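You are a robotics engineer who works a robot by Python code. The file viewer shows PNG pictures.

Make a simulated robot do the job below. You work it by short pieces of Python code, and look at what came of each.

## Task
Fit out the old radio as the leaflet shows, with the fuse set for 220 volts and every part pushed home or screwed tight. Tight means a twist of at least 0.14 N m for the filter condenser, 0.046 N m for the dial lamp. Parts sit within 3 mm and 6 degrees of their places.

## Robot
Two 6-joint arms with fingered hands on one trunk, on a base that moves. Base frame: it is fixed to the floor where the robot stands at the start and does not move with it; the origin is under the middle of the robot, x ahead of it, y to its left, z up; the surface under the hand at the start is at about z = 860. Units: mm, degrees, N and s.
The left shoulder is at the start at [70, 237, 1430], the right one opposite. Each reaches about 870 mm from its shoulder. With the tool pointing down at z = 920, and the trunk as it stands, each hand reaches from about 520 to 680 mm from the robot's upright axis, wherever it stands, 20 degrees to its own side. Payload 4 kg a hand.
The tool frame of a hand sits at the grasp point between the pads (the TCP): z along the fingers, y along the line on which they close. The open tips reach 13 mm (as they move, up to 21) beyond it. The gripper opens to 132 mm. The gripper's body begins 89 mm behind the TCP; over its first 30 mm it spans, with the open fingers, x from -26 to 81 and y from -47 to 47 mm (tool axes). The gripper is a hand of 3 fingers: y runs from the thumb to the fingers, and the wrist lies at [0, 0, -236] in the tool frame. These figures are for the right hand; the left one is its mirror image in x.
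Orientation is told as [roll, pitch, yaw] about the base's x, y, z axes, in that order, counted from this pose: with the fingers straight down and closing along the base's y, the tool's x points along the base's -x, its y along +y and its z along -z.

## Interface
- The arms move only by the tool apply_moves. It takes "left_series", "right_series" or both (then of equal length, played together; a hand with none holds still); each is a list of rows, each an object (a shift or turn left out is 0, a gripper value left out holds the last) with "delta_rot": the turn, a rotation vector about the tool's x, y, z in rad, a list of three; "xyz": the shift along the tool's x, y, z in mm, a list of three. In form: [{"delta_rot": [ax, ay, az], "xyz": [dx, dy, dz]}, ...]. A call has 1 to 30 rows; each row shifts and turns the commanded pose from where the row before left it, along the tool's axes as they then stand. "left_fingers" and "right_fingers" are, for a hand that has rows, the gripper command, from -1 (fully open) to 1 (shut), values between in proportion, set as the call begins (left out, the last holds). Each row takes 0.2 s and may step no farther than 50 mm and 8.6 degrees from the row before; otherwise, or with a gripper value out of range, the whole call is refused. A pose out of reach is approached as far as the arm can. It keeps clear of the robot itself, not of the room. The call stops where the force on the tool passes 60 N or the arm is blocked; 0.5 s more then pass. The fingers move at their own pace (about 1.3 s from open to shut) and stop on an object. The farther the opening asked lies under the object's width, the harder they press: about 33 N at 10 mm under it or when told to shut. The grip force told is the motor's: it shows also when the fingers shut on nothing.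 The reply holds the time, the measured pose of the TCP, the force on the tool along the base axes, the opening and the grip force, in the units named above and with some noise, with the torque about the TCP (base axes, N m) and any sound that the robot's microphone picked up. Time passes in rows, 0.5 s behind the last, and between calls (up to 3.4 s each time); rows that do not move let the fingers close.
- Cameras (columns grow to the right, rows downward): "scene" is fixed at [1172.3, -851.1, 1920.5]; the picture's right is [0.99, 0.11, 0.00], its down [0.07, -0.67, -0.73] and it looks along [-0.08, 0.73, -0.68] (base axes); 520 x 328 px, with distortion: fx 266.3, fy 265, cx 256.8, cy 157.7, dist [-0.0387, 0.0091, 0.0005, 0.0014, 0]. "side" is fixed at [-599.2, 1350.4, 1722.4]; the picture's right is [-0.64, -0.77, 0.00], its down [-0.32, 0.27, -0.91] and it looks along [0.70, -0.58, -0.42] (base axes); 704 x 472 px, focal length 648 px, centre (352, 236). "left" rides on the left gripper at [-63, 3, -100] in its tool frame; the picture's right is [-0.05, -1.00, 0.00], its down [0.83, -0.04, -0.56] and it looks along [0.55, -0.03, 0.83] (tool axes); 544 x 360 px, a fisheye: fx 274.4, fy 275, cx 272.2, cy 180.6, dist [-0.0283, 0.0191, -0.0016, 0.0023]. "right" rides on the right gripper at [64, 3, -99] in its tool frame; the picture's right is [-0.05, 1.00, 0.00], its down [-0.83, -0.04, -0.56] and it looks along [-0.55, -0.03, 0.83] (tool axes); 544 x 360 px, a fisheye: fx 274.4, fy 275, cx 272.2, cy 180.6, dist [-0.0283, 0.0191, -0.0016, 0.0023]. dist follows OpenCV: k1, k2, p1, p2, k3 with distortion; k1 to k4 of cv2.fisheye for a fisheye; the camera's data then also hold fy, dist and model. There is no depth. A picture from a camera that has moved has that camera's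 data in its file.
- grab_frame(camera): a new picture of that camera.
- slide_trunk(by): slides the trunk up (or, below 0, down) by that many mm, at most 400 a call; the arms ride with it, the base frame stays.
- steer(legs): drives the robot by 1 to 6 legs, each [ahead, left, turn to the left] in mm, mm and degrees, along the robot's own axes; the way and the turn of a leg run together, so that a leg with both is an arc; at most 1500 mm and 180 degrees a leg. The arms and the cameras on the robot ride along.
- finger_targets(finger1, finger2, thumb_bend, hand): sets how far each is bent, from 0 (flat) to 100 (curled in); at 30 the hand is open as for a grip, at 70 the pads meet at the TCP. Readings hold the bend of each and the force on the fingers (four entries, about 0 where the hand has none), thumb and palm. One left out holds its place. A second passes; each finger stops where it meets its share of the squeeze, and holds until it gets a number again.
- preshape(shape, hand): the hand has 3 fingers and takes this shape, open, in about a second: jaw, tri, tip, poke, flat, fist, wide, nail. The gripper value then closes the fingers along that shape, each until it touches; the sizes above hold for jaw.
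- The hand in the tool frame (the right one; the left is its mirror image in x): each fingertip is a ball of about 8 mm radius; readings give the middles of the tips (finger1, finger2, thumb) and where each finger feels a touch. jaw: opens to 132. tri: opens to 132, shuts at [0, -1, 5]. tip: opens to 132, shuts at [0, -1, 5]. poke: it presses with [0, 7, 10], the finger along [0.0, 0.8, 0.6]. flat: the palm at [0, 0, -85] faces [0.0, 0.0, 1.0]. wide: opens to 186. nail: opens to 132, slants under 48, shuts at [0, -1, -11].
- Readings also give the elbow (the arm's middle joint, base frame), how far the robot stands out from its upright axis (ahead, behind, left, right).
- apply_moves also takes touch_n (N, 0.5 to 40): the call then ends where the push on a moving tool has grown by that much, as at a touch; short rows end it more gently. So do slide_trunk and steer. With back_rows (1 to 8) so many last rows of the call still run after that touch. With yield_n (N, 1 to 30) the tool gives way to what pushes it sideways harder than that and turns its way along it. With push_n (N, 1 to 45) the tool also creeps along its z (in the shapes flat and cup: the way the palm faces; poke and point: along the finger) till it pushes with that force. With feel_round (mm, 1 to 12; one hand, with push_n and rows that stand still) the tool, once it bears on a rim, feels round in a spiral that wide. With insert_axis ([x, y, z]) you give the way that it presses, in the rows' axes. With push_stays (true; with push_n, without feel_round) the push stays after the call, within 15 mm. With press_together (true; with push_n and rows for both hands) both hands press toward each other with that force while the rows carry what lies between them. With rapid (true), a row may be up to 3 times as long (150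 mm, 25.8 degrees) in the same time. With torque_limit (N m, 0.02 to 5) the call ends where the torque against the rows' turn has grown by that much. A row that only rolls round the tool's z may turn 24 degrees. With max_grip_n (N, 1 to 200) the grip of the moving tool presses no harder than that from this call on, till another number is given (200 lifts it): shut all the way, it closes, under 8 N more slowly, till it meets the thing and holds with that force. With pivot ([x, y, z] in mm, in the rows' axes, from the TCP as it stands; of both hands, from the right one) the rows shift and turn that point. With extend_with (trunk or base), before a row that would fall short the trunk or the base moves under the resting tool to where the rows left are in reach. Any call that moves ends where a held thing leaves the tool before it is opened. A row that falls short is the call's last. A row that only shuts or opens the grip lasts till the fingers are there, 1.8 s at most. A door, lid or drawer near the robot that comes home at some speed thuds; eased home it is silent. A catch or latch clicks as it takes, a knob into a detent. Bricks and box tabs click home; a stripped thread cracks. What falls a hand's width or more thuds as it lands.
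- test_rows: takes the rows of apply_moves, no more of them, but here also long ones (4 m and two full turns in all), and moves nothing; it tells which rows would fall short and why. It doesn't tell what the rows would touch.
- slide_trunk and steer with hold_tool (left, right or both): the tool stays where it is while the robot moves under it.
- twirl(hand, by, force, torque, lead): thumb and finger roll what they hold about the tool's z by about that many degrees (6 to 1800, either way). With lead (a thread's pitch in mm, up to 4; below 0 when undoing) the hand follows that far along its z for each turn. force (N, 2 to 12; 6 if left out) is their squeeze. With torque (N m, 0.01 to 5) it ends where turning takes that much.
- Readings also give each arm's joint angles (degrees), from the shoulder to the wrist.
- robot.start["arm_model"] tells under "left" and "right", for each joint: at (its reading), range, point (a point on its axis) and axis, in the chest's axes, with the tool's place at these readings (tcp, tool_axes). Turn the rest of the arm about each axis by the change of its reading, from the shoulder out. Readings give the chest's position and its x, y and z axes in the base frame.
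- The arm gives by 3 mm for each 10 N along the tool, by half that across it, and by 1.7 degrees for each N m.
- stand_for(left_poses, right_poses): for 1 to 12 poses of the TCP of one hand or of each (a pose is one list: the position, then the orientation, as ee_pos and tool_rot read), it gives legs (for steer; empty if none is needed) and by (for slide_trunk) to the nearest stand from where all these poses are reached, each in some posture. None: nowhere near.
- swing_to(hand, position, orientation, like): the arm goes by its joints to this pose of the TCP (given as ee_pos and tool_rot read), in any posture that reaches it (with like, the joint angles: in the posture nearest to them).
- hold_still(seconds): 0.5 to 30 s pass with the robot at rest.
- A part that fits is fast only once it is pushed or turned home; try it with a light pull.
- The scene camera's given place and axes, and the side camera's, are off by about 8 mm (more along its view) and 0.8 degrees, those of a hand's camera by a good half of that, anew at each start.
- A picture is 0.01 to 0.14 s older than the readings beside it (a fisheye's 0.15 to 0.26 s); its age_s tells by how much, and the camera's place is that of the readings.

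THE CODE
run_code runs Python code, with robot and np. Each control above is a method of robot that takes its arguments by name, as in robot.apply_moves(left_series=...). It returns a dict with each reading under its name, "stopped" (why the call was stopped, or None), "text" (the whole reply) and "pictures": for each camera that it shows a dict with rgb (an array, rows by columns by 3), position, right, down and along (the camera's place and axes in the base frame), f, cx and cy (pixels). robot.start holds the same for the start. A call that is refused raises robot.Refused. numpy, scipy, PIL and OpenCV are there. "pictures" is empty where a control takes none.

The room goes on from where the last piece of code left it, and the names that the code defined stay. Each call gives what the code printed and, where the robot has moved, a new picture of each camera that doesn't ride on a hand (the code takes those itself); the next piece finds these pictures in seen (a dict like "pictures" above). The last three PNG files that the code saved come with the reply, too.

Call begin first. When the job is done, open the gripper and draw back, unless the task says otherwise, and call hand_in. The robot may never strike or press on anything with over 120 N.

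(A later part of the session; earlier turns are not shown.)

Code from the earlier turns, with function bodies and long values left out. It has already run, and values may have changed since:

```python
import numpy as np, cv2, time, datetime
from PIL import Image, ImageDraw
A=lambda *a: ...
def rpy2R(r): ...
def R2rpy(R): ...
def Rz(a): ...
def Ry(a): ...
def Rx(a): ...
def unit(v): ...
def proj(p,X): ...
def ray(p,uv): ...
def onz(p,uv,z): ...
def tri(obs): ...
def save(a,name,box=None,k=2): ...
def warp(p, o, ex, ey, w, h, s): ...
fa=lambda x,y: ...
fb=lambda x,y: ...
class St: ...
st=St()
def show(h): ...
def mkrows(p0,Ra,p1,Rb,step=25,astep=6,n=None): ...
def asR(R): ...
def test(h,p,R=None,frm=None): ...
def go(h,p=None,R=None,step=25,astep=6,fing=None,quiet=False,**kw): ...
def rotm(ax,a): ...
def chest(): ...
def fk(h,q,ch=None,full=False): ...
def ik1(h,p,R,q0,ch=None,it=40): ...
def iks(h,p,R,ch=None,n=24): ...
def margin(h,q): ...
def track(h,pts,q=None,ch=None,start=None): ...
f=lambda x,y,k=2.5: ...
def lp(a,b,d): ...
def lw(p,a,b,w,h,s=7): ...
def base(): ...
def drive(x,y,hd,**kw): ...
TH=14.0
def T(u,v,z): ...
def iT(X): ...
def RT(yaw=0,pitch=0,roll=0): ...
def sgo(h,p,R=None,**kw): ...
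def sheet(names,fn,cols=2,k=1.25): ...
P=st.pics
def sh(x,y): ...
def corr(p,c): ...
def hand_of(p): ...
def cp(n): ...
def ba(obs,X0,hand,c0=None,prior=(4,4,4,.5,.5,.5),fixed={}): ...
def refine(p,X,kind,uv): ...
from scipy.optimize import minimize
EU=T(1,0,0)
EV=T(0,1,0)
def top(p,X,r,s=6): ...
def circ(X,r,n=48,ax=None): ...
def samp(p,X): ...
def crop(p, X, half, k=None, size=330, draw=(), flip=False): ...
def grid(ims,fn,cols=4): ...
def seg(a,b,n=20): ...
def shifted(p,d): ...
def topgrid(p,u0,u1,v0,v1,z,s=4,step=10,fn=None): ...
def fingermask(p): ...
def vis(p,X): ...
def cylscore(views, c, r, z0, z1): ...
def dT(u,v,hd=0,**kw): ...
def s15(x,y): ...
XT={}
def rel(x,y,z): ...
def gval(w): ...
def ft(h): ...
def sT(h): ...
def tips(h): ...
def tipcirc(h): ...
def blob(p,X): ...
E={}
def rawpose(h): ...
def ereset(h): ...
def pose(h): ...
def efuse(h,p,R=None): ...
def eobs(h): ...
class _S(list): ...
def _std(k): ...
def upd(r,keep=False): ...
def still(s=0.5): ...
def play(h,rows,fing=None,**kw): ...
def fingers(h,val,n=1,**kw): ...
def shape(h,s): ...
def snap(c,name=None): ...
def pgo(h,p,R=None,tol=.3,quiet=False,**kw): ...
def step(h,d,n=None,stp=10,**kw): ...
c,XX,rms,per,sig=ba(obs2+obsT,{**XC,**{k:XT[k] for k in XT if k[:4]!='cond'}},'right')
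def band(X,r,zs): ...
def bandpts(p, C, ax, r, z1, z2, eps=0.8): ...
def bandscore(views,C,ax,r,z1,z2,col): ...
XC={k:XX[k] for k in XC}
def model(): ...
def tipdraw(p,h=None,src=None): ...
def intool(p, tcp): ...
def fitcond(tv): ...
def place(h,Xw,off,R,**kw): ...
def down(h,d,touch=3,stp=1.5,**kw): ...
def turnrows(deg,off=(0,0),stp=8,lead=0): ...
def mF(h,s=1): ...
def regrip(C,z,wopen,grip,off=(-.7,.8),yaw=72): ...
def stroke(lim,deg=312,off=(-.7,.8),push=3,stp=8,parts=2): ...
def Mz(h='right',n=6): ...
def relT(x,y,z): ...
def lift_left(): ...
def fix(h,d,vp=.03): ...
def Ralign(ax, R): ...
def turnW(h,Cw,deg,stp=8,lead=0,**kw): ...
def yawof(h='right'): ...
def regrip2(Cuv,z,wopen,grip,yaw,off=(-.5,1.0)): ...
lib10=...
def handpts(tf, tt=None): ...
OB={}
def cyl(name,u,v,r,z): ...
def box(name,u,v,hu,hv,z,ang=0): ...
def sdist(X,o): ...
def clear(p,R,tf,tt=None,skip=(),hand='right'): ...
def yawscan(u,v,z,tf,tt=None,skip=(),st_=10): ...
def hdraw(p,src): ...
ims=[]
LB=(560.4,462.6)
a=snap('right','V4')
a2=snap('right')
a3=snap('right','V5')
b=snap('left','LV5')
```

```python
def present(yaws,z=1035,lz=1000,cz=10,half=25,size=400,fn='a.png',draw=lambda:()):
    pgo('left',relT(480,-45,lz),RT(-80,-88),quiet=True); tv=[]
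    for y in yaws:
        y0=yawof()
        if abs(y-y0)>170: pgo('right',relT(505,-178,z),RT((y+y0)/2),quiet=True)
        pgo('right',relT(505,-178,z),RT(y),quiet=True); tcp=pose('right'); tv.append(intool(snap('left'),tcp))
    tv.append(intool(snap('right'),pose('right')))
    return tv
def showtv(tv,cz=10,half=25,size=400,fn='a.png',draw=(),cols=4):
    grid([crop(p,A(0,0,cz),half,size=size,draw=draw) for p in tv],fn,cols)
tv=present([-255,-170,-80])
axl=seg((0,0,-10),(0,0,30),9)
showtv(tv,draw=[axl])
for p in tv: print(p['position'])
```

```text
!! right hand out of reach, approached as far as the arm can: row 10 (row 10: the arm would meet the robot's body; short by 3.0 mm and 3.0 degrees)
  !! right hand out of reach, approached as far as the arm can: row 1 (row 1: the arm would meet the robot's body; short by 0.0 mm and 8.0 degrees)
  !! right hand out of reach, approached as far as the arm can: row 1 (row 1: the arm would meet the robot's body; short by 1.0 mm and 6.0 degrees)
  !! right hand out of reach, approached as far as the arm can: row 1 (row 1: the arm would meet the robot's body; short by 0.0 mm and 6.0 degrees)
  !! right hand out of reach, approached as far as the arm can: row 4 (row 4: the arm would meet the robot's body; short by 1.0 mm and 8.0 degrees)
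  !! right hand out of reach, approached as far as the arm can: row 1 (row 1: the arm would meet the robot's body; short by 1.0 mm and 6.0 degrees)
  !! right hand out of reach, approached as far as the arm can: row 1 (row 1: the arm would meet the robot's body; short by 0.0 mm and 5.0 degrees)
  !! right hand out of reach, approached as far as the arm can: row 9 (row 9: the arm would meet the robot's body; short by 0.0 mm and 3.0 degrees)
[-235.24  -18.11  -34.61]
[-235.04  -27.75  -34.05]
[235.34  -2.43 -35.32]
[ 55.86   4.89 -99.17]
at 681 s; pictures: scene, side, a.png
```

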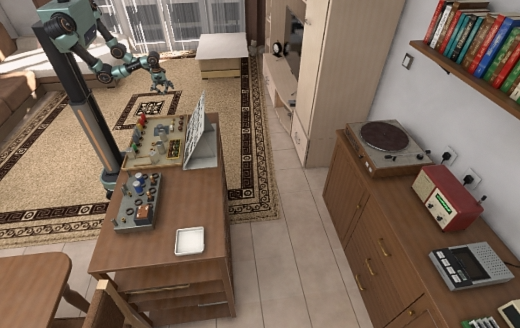

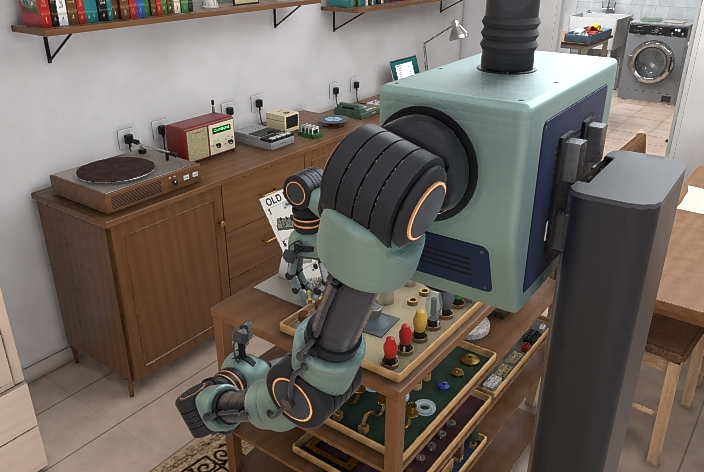

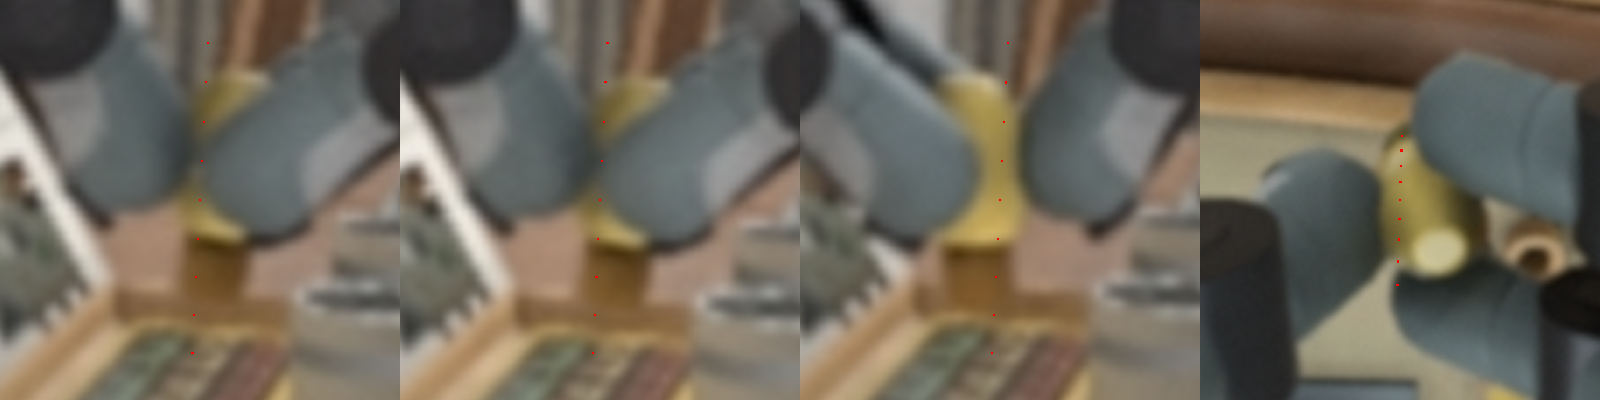

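```python
def present(yaws,z=1035,lz=1000,ry=-200):
    pgo('left',relT(480,-45,lz),RT(-80,-88),quiet=True); tv=[]
    for y in yaws:
        y0=yawof()
        if abs(y-y0)>170: pgo('right',relT(510,ry,z),RT((y+y0)/2),quiet=True)
        pgo('right',relT(510,ry,z),RT(y),quiet=True); tcp=pose('right'); tv.append(intool(snap('left'),tcp))
    tv.append(intool(snap('right'),pose('right')))
    return tv
tv=present([8,-82,-172,-258],z=1045)
def lampdraw(x0,y0,x1,y1,zt=-6):
    a=A(x0,y0,zt); b=A(x1,y1,zt+28.5); ax=unit(b-a)
    return [np.vstack([circ(a,3,12,ax),circ(a+ax*21.5,6,16,ax),circ(b,4,12,ax)])]
showtv(tv,draw=lampdraw(0,4,0,2.4),cols=3,size=500,half=22)
```

```text
at 699 s; pictures: scene, side, a.png
```

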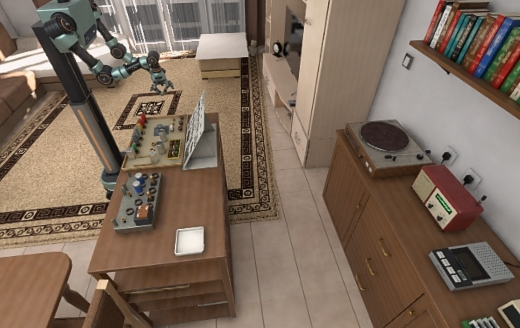

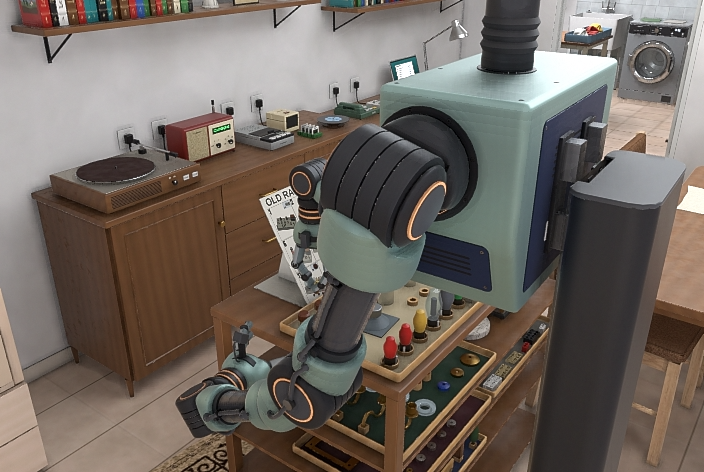

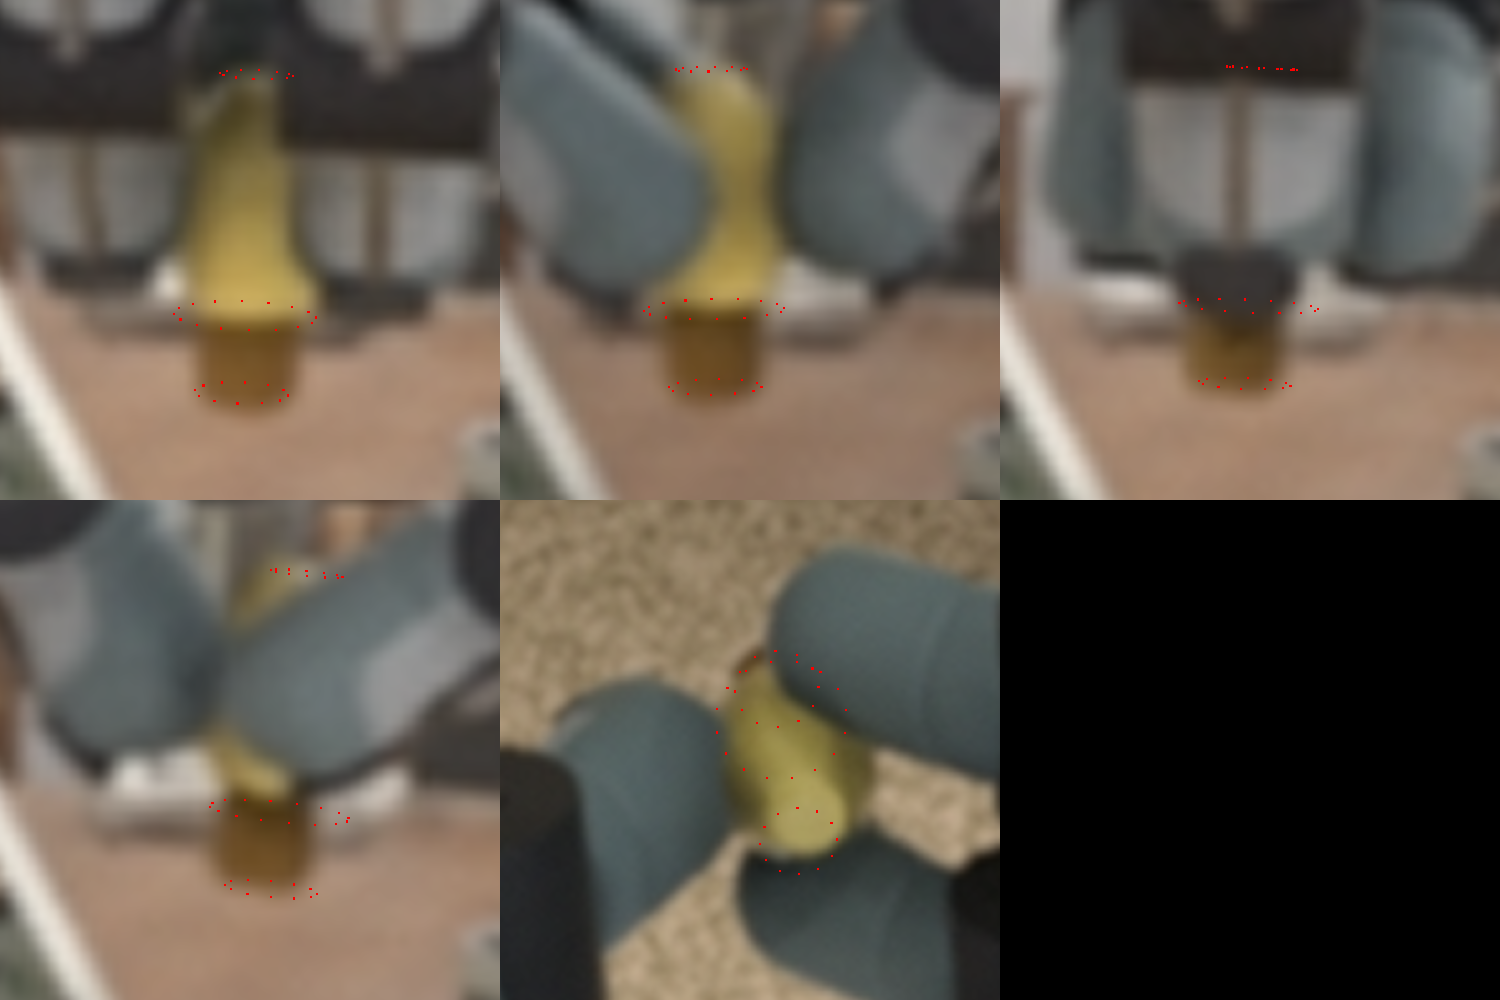

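```python
La=A(1.5,4.4,-6); Lb=A(.65,2.05,22.7); lax=unit(Lb-La)
pgo('right',relT(500,-280,1055),RT(-130),quiet=True); lift_left()
dT(-50,20); still()
pgo('left',T(420,0,1030),RT(-80,-80),quiet=True)
HR=iT(XC['lampR'])[:2]; print(HR)
R=Ralign(lax,RT(-103))
pgo('right',T(*HR,1040),RT(-103),quiet=True)
place('right',T(*HR,960),Lb,R)
a=snap('right','W1'); b=snap('left','LW1')
def holder(k): return np.vstack([circ(XC[k],7.5,24),circ(XC[k],4.5,16)])
grid([crop(a,XC['lampR'],30,size=600,draw=[holder('lampR')]),crop(a,XC['lampR'],100,size=600,draw=[model(),np.array([XC[k] for k in XC])]),crop(b,XC['lampR']+A(0,0,20),50,size=600,draw=[holder('lampR')])],'a.png',3)
```

```text
base [-55.6   5.2  13.1]
base uv [-52.69  18.5 ]
[ 426.2  -371.69]
right t 719.4 uvz [ 422.3 -372.   982.4] rpy [   4.7    1.7 -103. ] F [-0.3 -0.1  0.3] M [0.0, 0.0, -0.01] w 2.1 g 8.1 q [  8  22   0  91  22 -94  13]
at 719 s; pictures: scene, side, a.png
```

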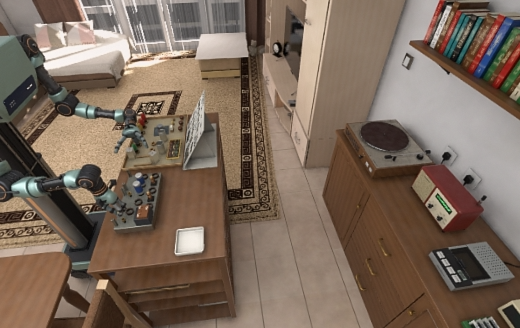

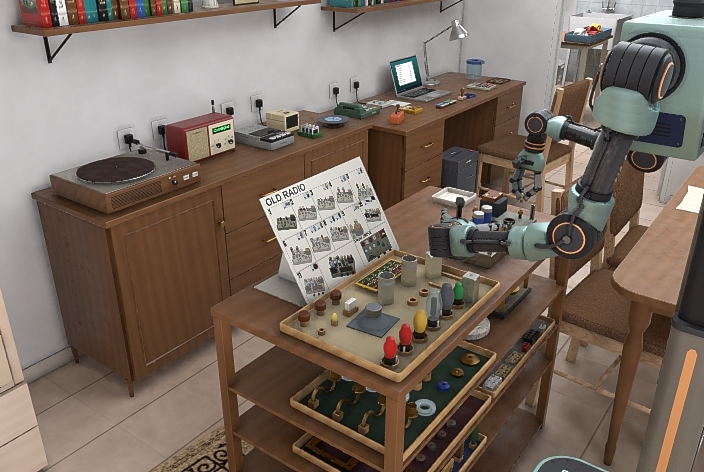

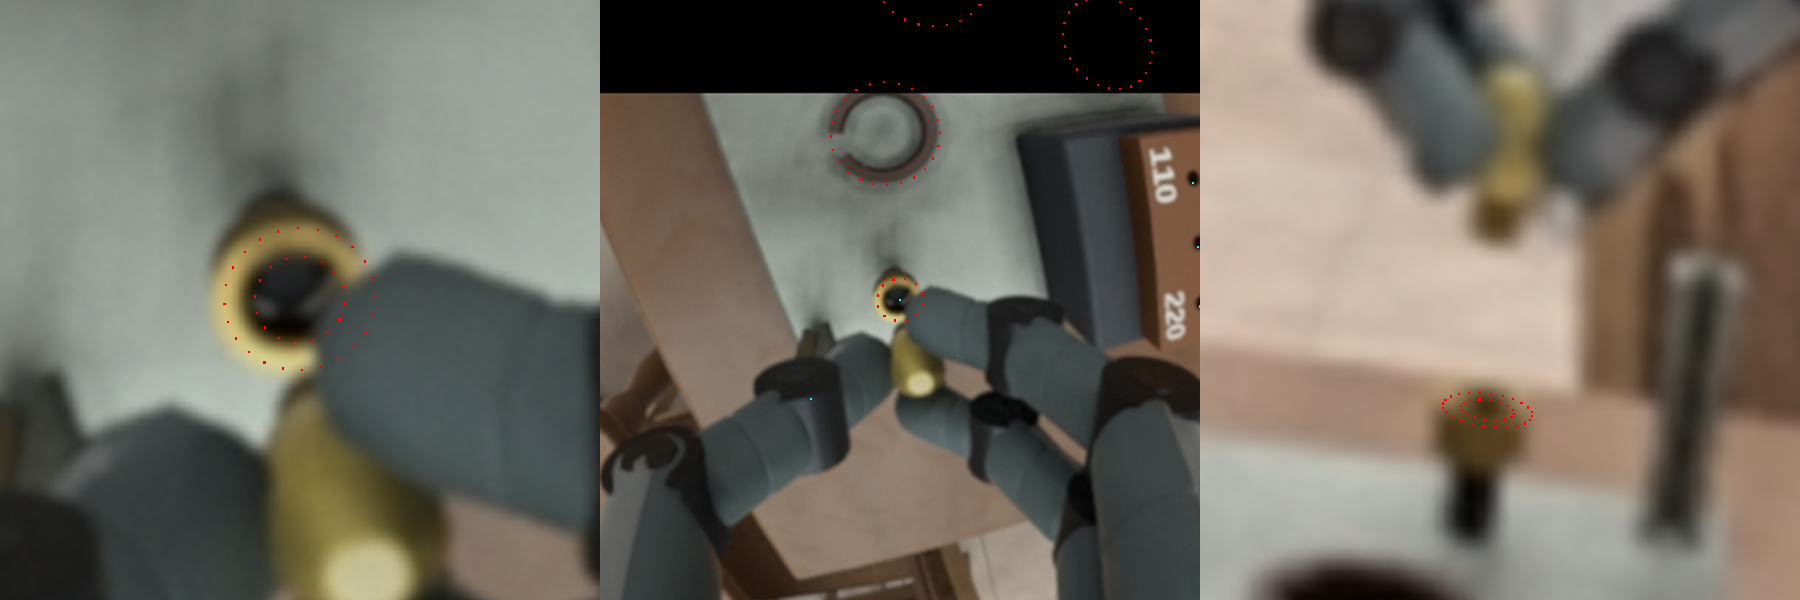

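```python
def ringfit(p,X,r,col,eps=.8,rng=3):
    w=np.linspace(0,2*np.pi,48,endpoint=False); N=np.outer(np.cos(w),EU)+np.outer(np.sin(w),EV)
    def sc_(d):
        C=X+T(d[0],d[1],0); a,ok=samp(p,C+N*(r-eps)); b,_=samp(p,C+N*(r+eps)); return -(((a-b)@col)*ok).mean()
    g=[(sc_((i,j)),i,j) for i in np.arange(-rng,rng+.1,1) for j in np.arange(-rng,rng+.1,1)]; _,i,j=min(g)
    s=minimize(sc_,[i,j],method='Nelder-Mead',options=dict(initial_simplex=[[i,j],[i+.5,j],[i,j+.5]],xatol=.02)); return s.x,-s.fun
YEL=A(.6,.4,-1)
for r_ in (7.5,8,8.5): print(r_,ringfit(a,XC['lampR'],r_,YEL))
d,_=ringfit(a,XC['lampR'],8,YEL); fix('right',-T(*d,0))
place('right',T(*HR,934),Lb,R,step=8); print(clear(*pose('right'),10,10))
r=down('right',10,2,.7); ft('right')
a=snap('right','W2'); b=snap('left','LW2')
grid([crop(a,XC['lampR'],30,size=600,draw=[holder('lampR')]),crop(b,XC['lampR']+A(0,0,10),40,size=600,draw=[holder('lampR')])],'a.png',2)
```

```text
7.5 (array([-1.08,  0.86]), np.float64(29.886356131235758))
8 (array([-0.88,  0.62]), np.float64(31.899103577931722))
8.5 (array([-0.54,  0.39]), np.float64(28.579058710734046))
right t 721.7 uvz [ 422.2 -372.3  956.4] rpy [   4.7    1.7 -102.9] F [ 0.9  0.1 -0.3] M [0.022, 0.005, 0.0] w 2.1 g 8.1 q [  8  21   0  87  21 -90  11]
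(6.4, 'p4')
STOPPED: stopped in row 10 (right hand): the force on the tool changed by as much as was asked; the commanded pose now lies on the row's line, as far along as the tool got
  !! stopped in row 10 (right hand): the force on the tool changed by as much as was asked; the commanded pose now lies on the row's line, as far along as the tool got
right t 725.3 uvz [ 419.9 -372.2  953.4] rpy [   4.7    1.6 -103. ] F [1.4 0.6 1.2] M [0.015, -0.024, 0.01] w 2.0 g 7.5 q [  8  21   0  86  20 -89  11]
  meanF [ 1.84  0.27 -1.28]
 w 2.0 g 7.5 tips [[12.4, 10.0, 4.4], [-11.5, 6.6, 4.6], [-0.3, -9.1, 3.4]] ff [7.0, 3.7, 0.0, 0.0, 5.2, 0.1] {'right_touch': [[6.5, 6.7, 4.5], [-5.8, 4.9, 5.4], [0.0, -1.7, 4.3]]}
at 725 s; pictures: scene, side, a.png
```

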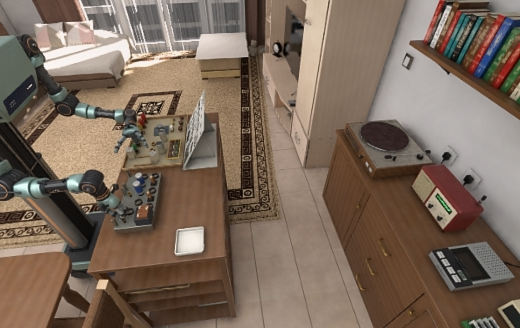

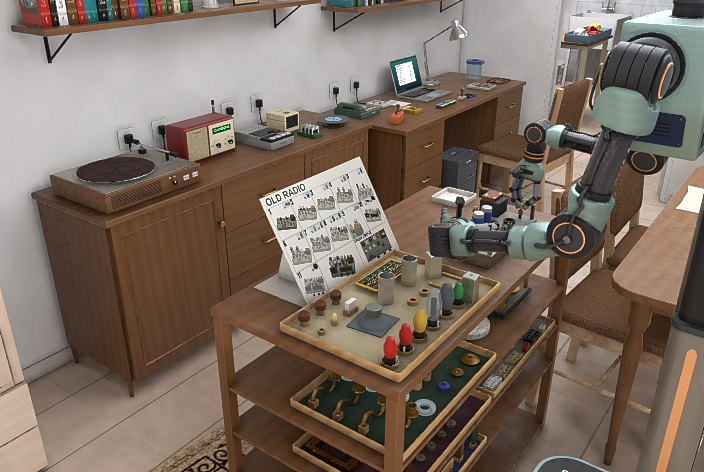

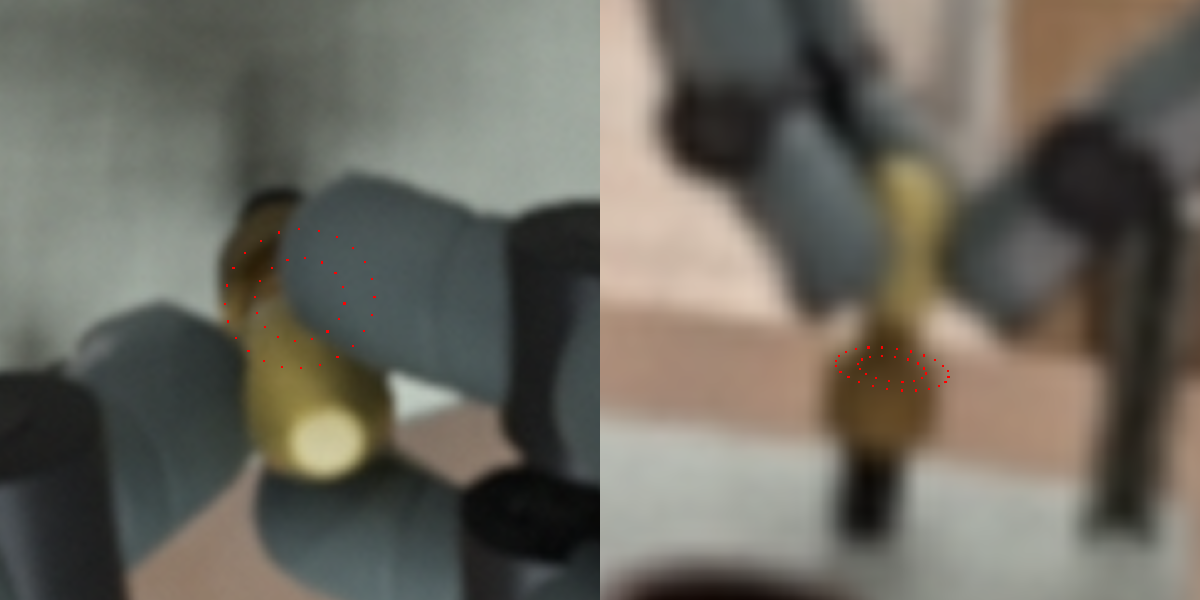

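```python
def down(h,d,touch=3,stp=1.5,**kw):
    p0,R_=pose(h); vp,vr=E[h]['vp'],E[h]['vr']; r=step(h,(0,0,-d),stp=stp,touch_n=touch,**kw)
    if r['stopped']: E[h]['p'][:2]=p0[:2]; E[h]['R']=R_; E[h]['vp']=vp+.05; E[h]['vr']=vr
    still(1); sT(h); print('  meanF',iT(st.r[h+'_mean force'])); return r
E['right']['p'][:2]=(T(*HR,0)-R@Lb)[:2]; E['right']['R']=R; E['right']['vp']=.1
step('right',(.5,0,-.4)); mF('right')
tp,tR=pose('right'); Cw=tp+tR@Lb
r=turnW('right',Cw,84,stp=6,push_n=2,torque_limit=.05); sT('right'); mF('right'); ft('right')
a=snap('right'); b=snap('left')
step('right',(0,0,1.2)); mF('right'); step('right',(0,0,-1.2)); mF('right')
grid([crop(a,a['tcp'][0],30,size=600),crop(b,XC['lampR']+A(0,0,10),40,size=600,draw=[holder('lampR')])],'a.png',2)
```

```text
mean F [ 0.25 -0.47 -0.01] {}
right t 730.1 uvz [ 425.4 -368.5  950.7] rpy [  4.6   1.8 173. ] F [ 0.9 -1.6  1.9] M [-0.032, -0.044, 0.02] w 2.5 g 8.8 q [ 11  16   0  83  10 -93  94]
  mean F [ 1.12 -0.83  1.82] {}
 w 2.5 g 7.6 tips [[12.4, 10.0, 4.4], [-12.5, 4.5, 3.3], [0.0, -9.6, 3.1]] ff [7.3, 3.5, 0.0, 0.0, 6.0, 0.1] {'right_touch': [[7.1, 7.4, 4.9], [-6.0, 6.1, 4.8], [0.5, -2.0, 3.6]]}
  mean F [-0.09  0.46 -0.16] {}
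  mean F [0.82 1.19 0.76] {}
at 734 s; pictures: scene, side, a.png
```

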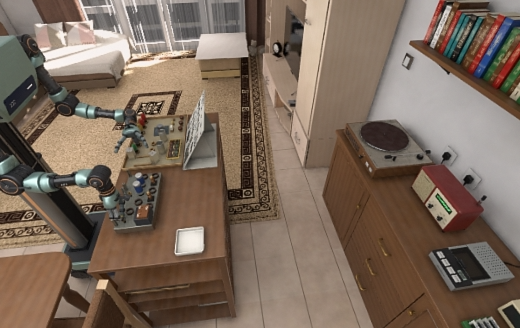

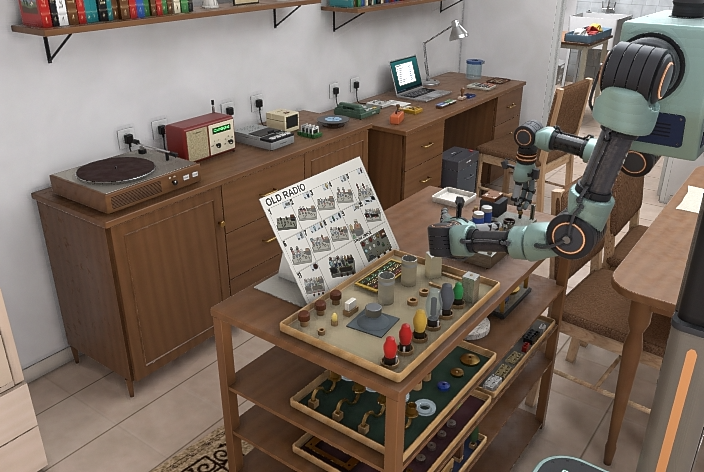

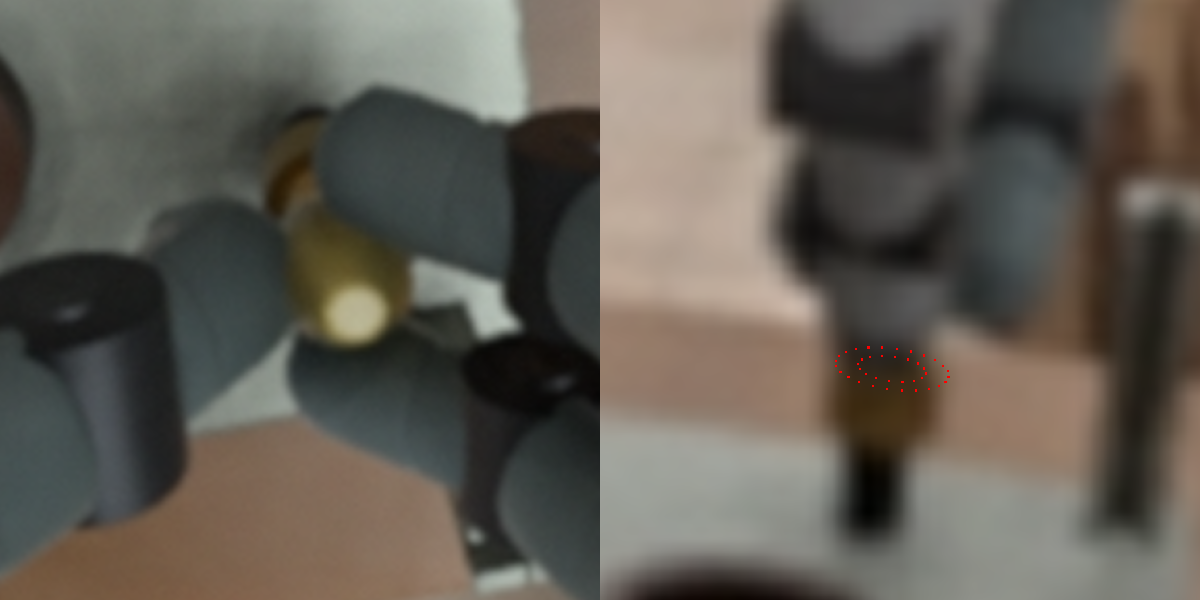

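```python
for i in range(3): step('right',(0,0,1)); mF('right')
step('right',(0,0,-2.3)); mF('right')
```

```text
mean F [ 2.46  1.54 -0.58] {}
  mean F [ 2.97  1.89 -2.63] {}
  mean F [ 3.34  1.81 -4.34] {}
  mean F [2.73 1.72 0.23] {}
at 740 s; pictures: scene, side
```

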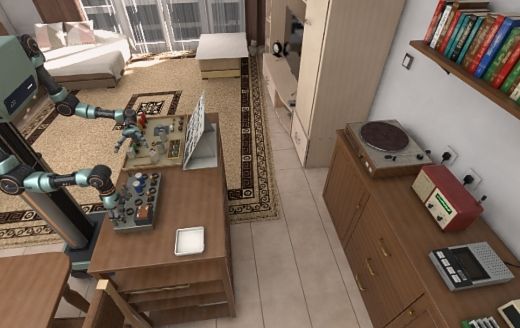

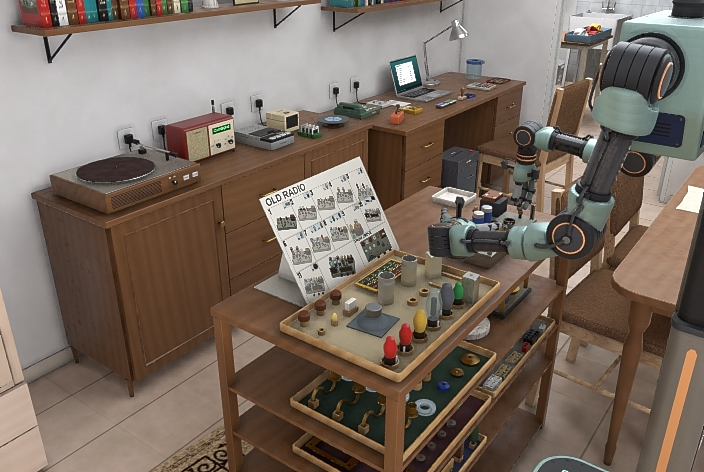

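```python
LO=(.3,3.0)
def lampstroke(Cuv,z,y0,deg,stp,lim,lead,grip=8,wopen=18):
    fingers('right',gval(wopen),n=2)
    R=RT(yawof()); go('right',T(*Cuv,z)-R@A(*LO,0),R,quiet=True)
    p,R=pose('right'); turnW('right',T(*Cuv,0),yawof()-y0,stp=8.4)
    place('right',T(*Cuv,z),(*LO,0),RT(y0),quiet=True)
    a=snap('right')
    fingers('right',1,n=3,max_grip_n=grip); still(2); F0=iT(st.r['right_mean force'])
    tp,tR=pose('right')
    r=turnW('right',tp+tR@A(*LO,0),deg,stp=stp,lead=lead,torque_limit=lim); still(.6)
    print('z',round(z,1),'F0',F0,'F1',iT(st.r['right_mean force']),'Mz',st.r['right_moment'][2],'w',st.r['right_width'],'yaw',round(yawof()),'tipc',tipcirc('right')[0])
    return r,a
ltot=84; ims=[]
for k in range(3):
    r,a=lampstroke(HR,951-ltot/360*1.8,-103,84,7,.04,1.8); ltot+=84; ims.append(crop(a,T(*HR,945),25,size=400,draw=[holder('lampR')]))
    if r['stopped']: break
b=snap('left'); ims.append(crop(b,XC['lampR']+A(0,0,10),30,size=400,draw=[holder('lampR')])); grid(ims,'a.png')
```

```text
z 950.6 F0 [-1.13  0.48 -0.01] F1 [-0.61  1.99 -0.17] Mz 0.03 w 0.6 yaw -187 tipc [-0.07  3.01]
z 950.2 F0 [-0.85  0.41  0.07] F1 [-3.24  2.41 -0.04] Mz -0.01 w 2.4 yaw -187 tipc [1.03 2.84]
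z 949.7 F0 [-0.04  0.62 -0.06] F1 [-0.16  1.35  0.03] Mz 0.01 w 2.1 yaw -187 tipc [-0.18  2.34]
at 778 s; pictures: scene, side, a.png
```

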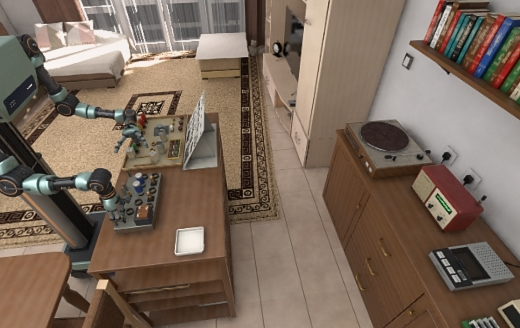

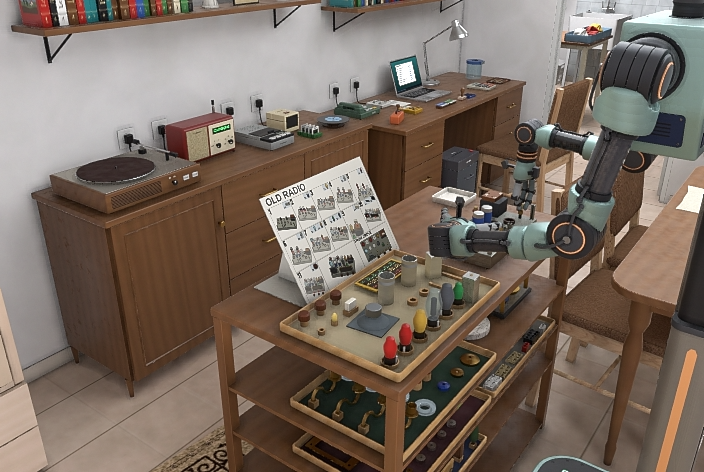

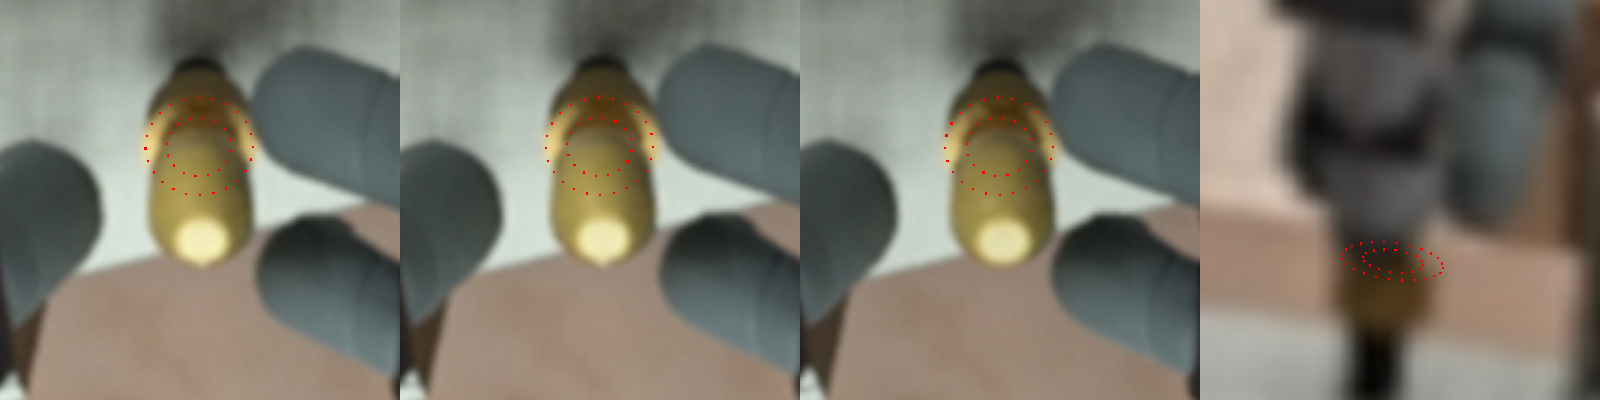

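```python
ims=[]
for k in range(16):
    r,a=lampstroke(HR,951-ltot/360*1.8,-103,84,2.8,.03,1.8); ltot+=84; ims.append(crop(a,T(*HR,945),25,size=300,draw=[holder('lampR')]))
    if r['stopped']: break
print(ltot,Mz(n=12))
grid(ims,'a.png',5)
```

```text
z 949.3 F0 [-1.35  0.15  0.01] F1 [1.01 2.18 0.04] Mz -0.04 w 2.1 yaw -187 tipc [0.45 3.07]
z 948.9 F0 [-2.64  0.46 -0.02] F1 [ 0.86  3.24 -0.19] Mz -0.01 w 0.0 yaw -187 tipc [0.25 3.08]
z 948.5 F0 [-0.83 -0.52  0.09] F1 [-0.88  4.7  -0.15] Mz 0.0 w 1.7 yaw -187 tipc [0.78 2.39]
z 948.1 F0 [0.04 0.25 0.  ] F1 [0.31 3.17 0.18] Mz -0.01 w 2.9 yaw -187 tipc [0.72 2.96]
z 947.6 F0 [-0.53  0.05  0.09] F1 [1.58 2.86 0.01] Mz 0.02 w 1.0 yaw -187 tipc [0.3 2.4]
z 947.2 F0 [-2.62 -0.48  0.02] F1 [-1.56  4.83 -0.43] Mz 0.01 w 2.3 yaw -187 tipc [0.57 3.54]
z 946.8 F0 [-1.79 -0.45  0.  ] F1 [-0.74  5.21  0.01] Mz 0.04 w 1.2 yaw -187 tipc [0.32 2.97]
z 946.4 F0 [1.   0.03 0.12] F1 [4.05 1.96 0.03] Mz 0.0 w 2.1 yaw -187 tipc [0.31 2.69]
z 946.0 F0 [ 0.38  1.05 -0.04] F1 [2.49 2.31 0.05] Mz 0.03 w 1.5 yaw -187 tipc [0.16 2.87]
STOPPED: stopped in row 17 (right hand): the torque grew by the amount asked; the commanded pose is now the measured one
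  !! stopped in row 17 (right hand): the torque grew by the amount asked; the commanded pose is now the measured one
z 945.5 F0 [-0.74  0.14 -0.12] F1 [-0.84  4.4   0.12] Mz 0.03 w 1.5 yaw -146 tipc [0.83 3.13]
1176 (0.015, [0.02, 0.02, 0.02, 0.02, 0.0, 0.02, -0.01, 0.02, 0.03, 0.02, -0.01, 0.03])
at 957 s; pictures: scene, side, a.png
```

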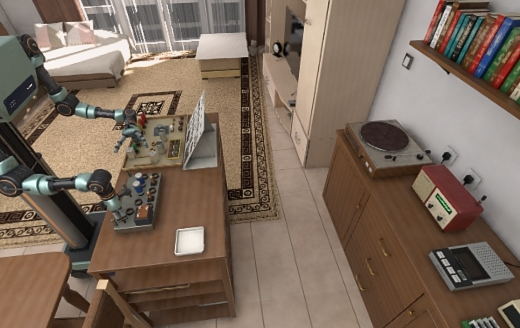

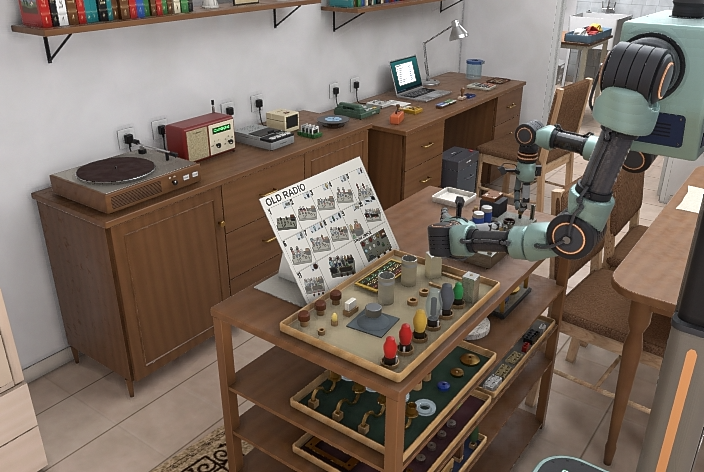

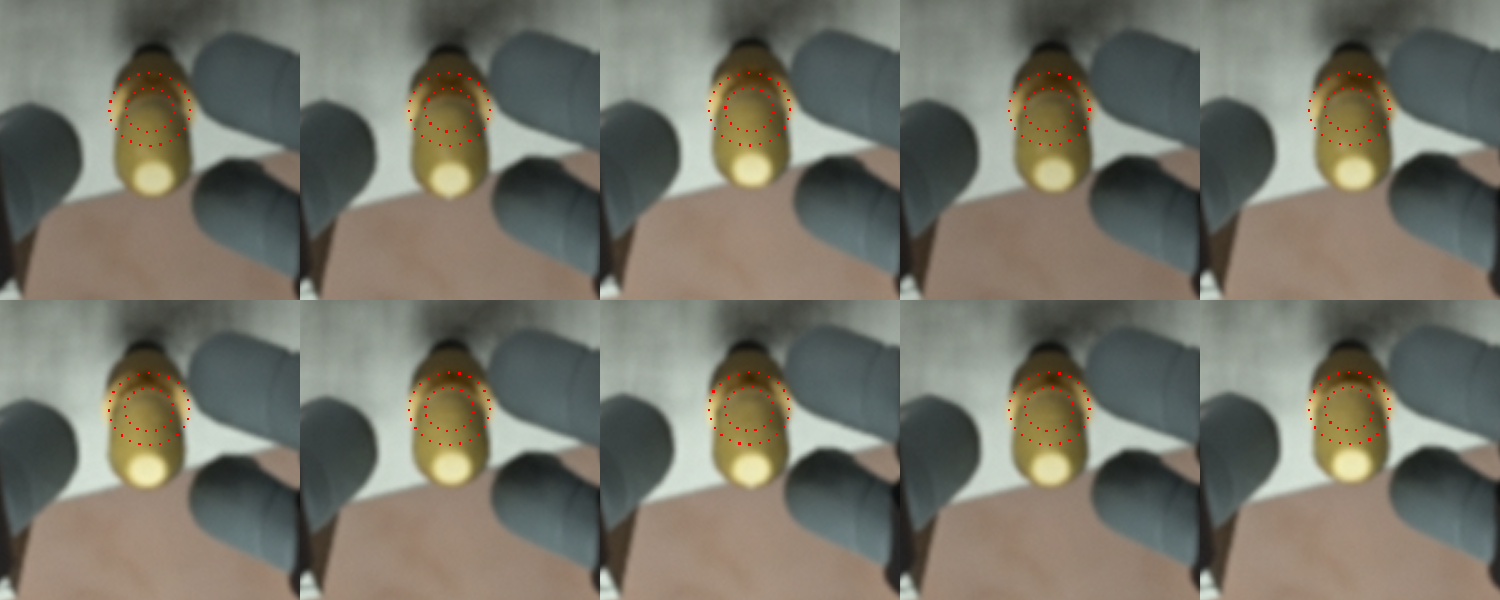

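```python
def Max(off,n=12,h='right'):
    M=[];F=[]
    for _ in range(n): r=still(.5); M.append(r[h+'_moment'][2]); F.append(r[h+'_mean force'])
    F=np.mean(F,0); rr=pose(h)[1]@A(off[0],off[1],0)/1000
    return float(np.mean(M)-np.cross(rr,F)[2]),iT(F)
def tighten(off,target,stp=2,n=12,maxn=18):
    t=0
    for i in range(maxn):
        tp,tR=pose('right'); turnW('right',tp+tR@A(*off,0),stp); t+=stp; m,F=Max(off,n)
        print(t,round(m,4),F,st.r['right_width'])
        if m>target:
            m2,F=Max(off,2*n); print('   again',round(m2,4))
            if (m+2*m2)/3>target: return True
    return False
step('right',(.2,-1.0,0)); print(Max(LO))
tighten(LO,.066)
```

```text
(0.025731213097389818, array([-0.81,  4.52,  0.08]))
2 0.0196 [-0.94  4.61  0.01] 1.0
4 0.0402 [-1.01  4.64  0.07] 1.0
6 0.0242 [-1.15  4.72  0.05] 1.0
8 0.0552 [-0.89  4.49 -0.08] 1.0
10 0.0531 [-1.23  4.58  0.12] 1.1
12 0.0504 [-1.02  4.67 -0.03] 1.1
14 0.0591 [-1.03  4.78 -0.01] 1.1
16 0.0558 [-1.09  4.6  -0.07] 1.1
18 0.0543 [-0.67  4.64 -0.02] 1.1
20 0.0492 [-0.76  4.57 -0.09] 1.1
22 0.0613 [-0.85  4.91 -0.06] 1.1
24 0.0574 [ 1.06  5.6  -0.04] 1.1
26 0.0532 [ 0.96  4.43 -0.06] 1.1
28 0.0735 [-0.4   5.89  0.11] 1.1
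   again 0.0669
at 1068 s; pictures: scene, side
```

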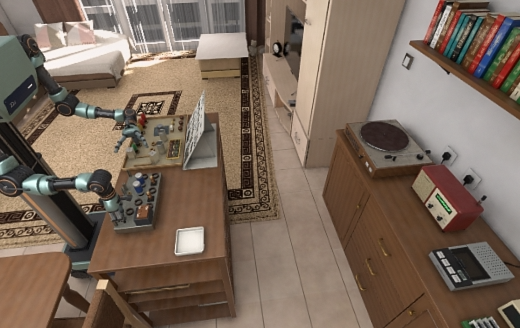

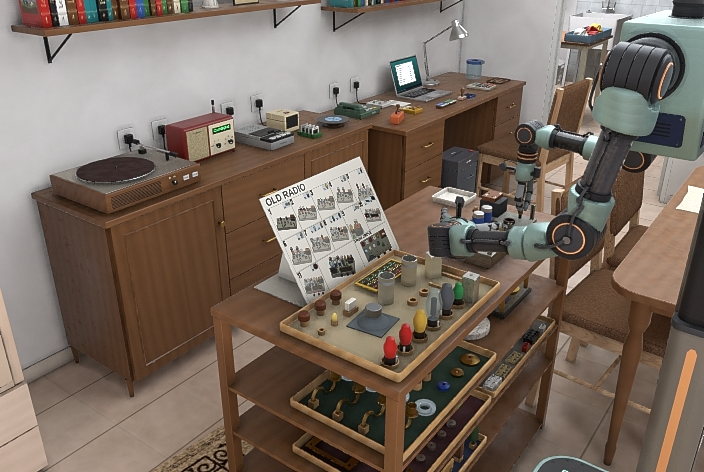

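```python
fingers('right',gval(18),n=2); print('zero',Max(LO,30))
ereset('right')
turnW('right',T(*HR,0),yawof()+125,stp=8); place('right',T(*HR,945.3),(*LO,0),RT(-125),quiet=True); a=snap('right')
fingers('right',1,n=3,max_grip_n=13); still(2); print(Max(LO,8)); ft('right')
tighten(LO,.068,stp=1.5,n=14,maxn=14)
Image.fromarray(crop(a,T(*HR,945),25,size=400,draw=[holder('lampR')])).save('a.png')
```

```text
zero (-0.0032845734901311183, array([-0.02,  0.03,  0.03]))
(-0.01314963615972265, array([-2.55,  1.68, -0.04]))
 w 1.3 g 13.1 tips [[12.0, 10.3, 5.2], [-12.3, 4.8, 4.5], [0.2, -7.8, 3.6]] ff [7.5, 2.8, 0.0, 0.1, 11.7, 0.0] {'right_touch': [[6.7, 7.8, 8.4], [-5.7, 5.5, 3.3], [1.3, -2.4, 4.3]]}
1.5 -0.0126 [-3.26  0.74  0.07] 1.4
3.0 0.0219 [-1.67  2.    0.  ] 1.4
4.5 0.0122 [-2.15  0.56  0.05] 0.9
6.0 0.0238 [-3.03  1.75 -0.09] 0.6
7.5 0.0281 [-2.15  1.79 -0.01] 1.7
9.0 0.0409 [-3.56  2.13 -0.07] 1.7
10.5 0.0443 [-3.44  1.92 -0.04] 1.7
12.0 0.0558 [-3.21  1.8  -0.12] 1.7
13.5 0.0553 [-3.3   1.63  0.13] 1.7
15.0 0.0724 [-3.36  2.14 -0.13] 1.7
   again 0.0756
at 1187 s; pictures: scene, side, a.png
```

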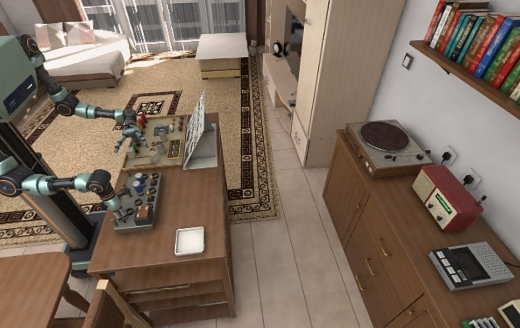

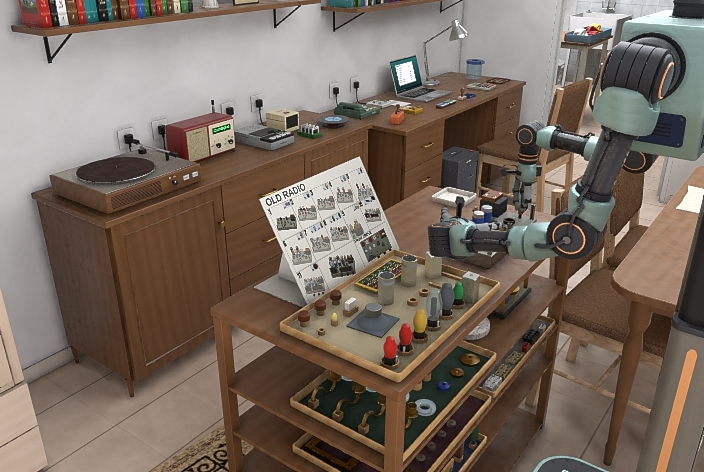

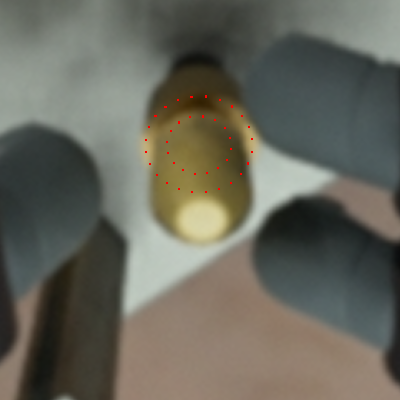

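```python
fingers('right',gval(22),n=3); step('right',(0,0,30),stp=8)
pgo('right',T(440,-365,1050),RT(-130),quiet=True); cyl('lampR',*HR,7.5,952)
pgo('right',relT(500,-300,1055),RT(-150),quiet=True)
lift_left(); dT(10,690); still()
cyl('lampB',560.5,462.6,9,876)
yawscan(560.6,412.4,891,18,19,skip=('lampA',))
LA=(560.6,412.4)
def lampfind(uv,yaws,z=925):
    out=[]
    for y in yaws:
        pgo('right',T(*uv,z),RT(y),quiet=True); a=snap('right'); d,sc_=ringfit(a,T(*uv,886.5),7,YEL); out.append((a,d)); print(y,d,sc_)
    return out
pgo('right',T(*LA,1000),RT(-180),quiet=True)
o=lampfind(LA,[-180])
X=T(*LA,886)
Image.fromarray(crop(o[0][0],X,25,size=500,draw=[circ(X,7,24),circ(T(*LA,896),3,16)])).save('a.png')
print([ringfit(cp(n),T(560.5,462.6,886.5),7,YEL) for n in('V1','V2','V3')])
```

```text
base [-158.3  683.3   13.7]
base uv [ 11.71 701.3 ]
70:2 60:3 50:7 40:12 30:10 20:5 10:3 0:2 -10:3 -20:5 -30:7 -40:8 -50:10 -60:6 -70:1 -80:-4 -90:-5 -100:-3 -110:-2 -120:-5 -130:-4 -140:-1 -150:-2 -160:-3 -170:-3 -180:-0 -190:-3 -200:-3 -210:-2 -220:4 -230:10 -240:11 -250:9 -260:8
-180 [-1.24  0.05] 22.64414005279541
[(array([-0.08, -0.41]), np.float64(22.91849250793457)), (array([ 0.35, -0.15]), np.float64(24.617603079477945)), (array([-0.43, -0.87]), np.float64(22.56601055463155))]
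at 1207 s; pictures: scene, side, a.png
```

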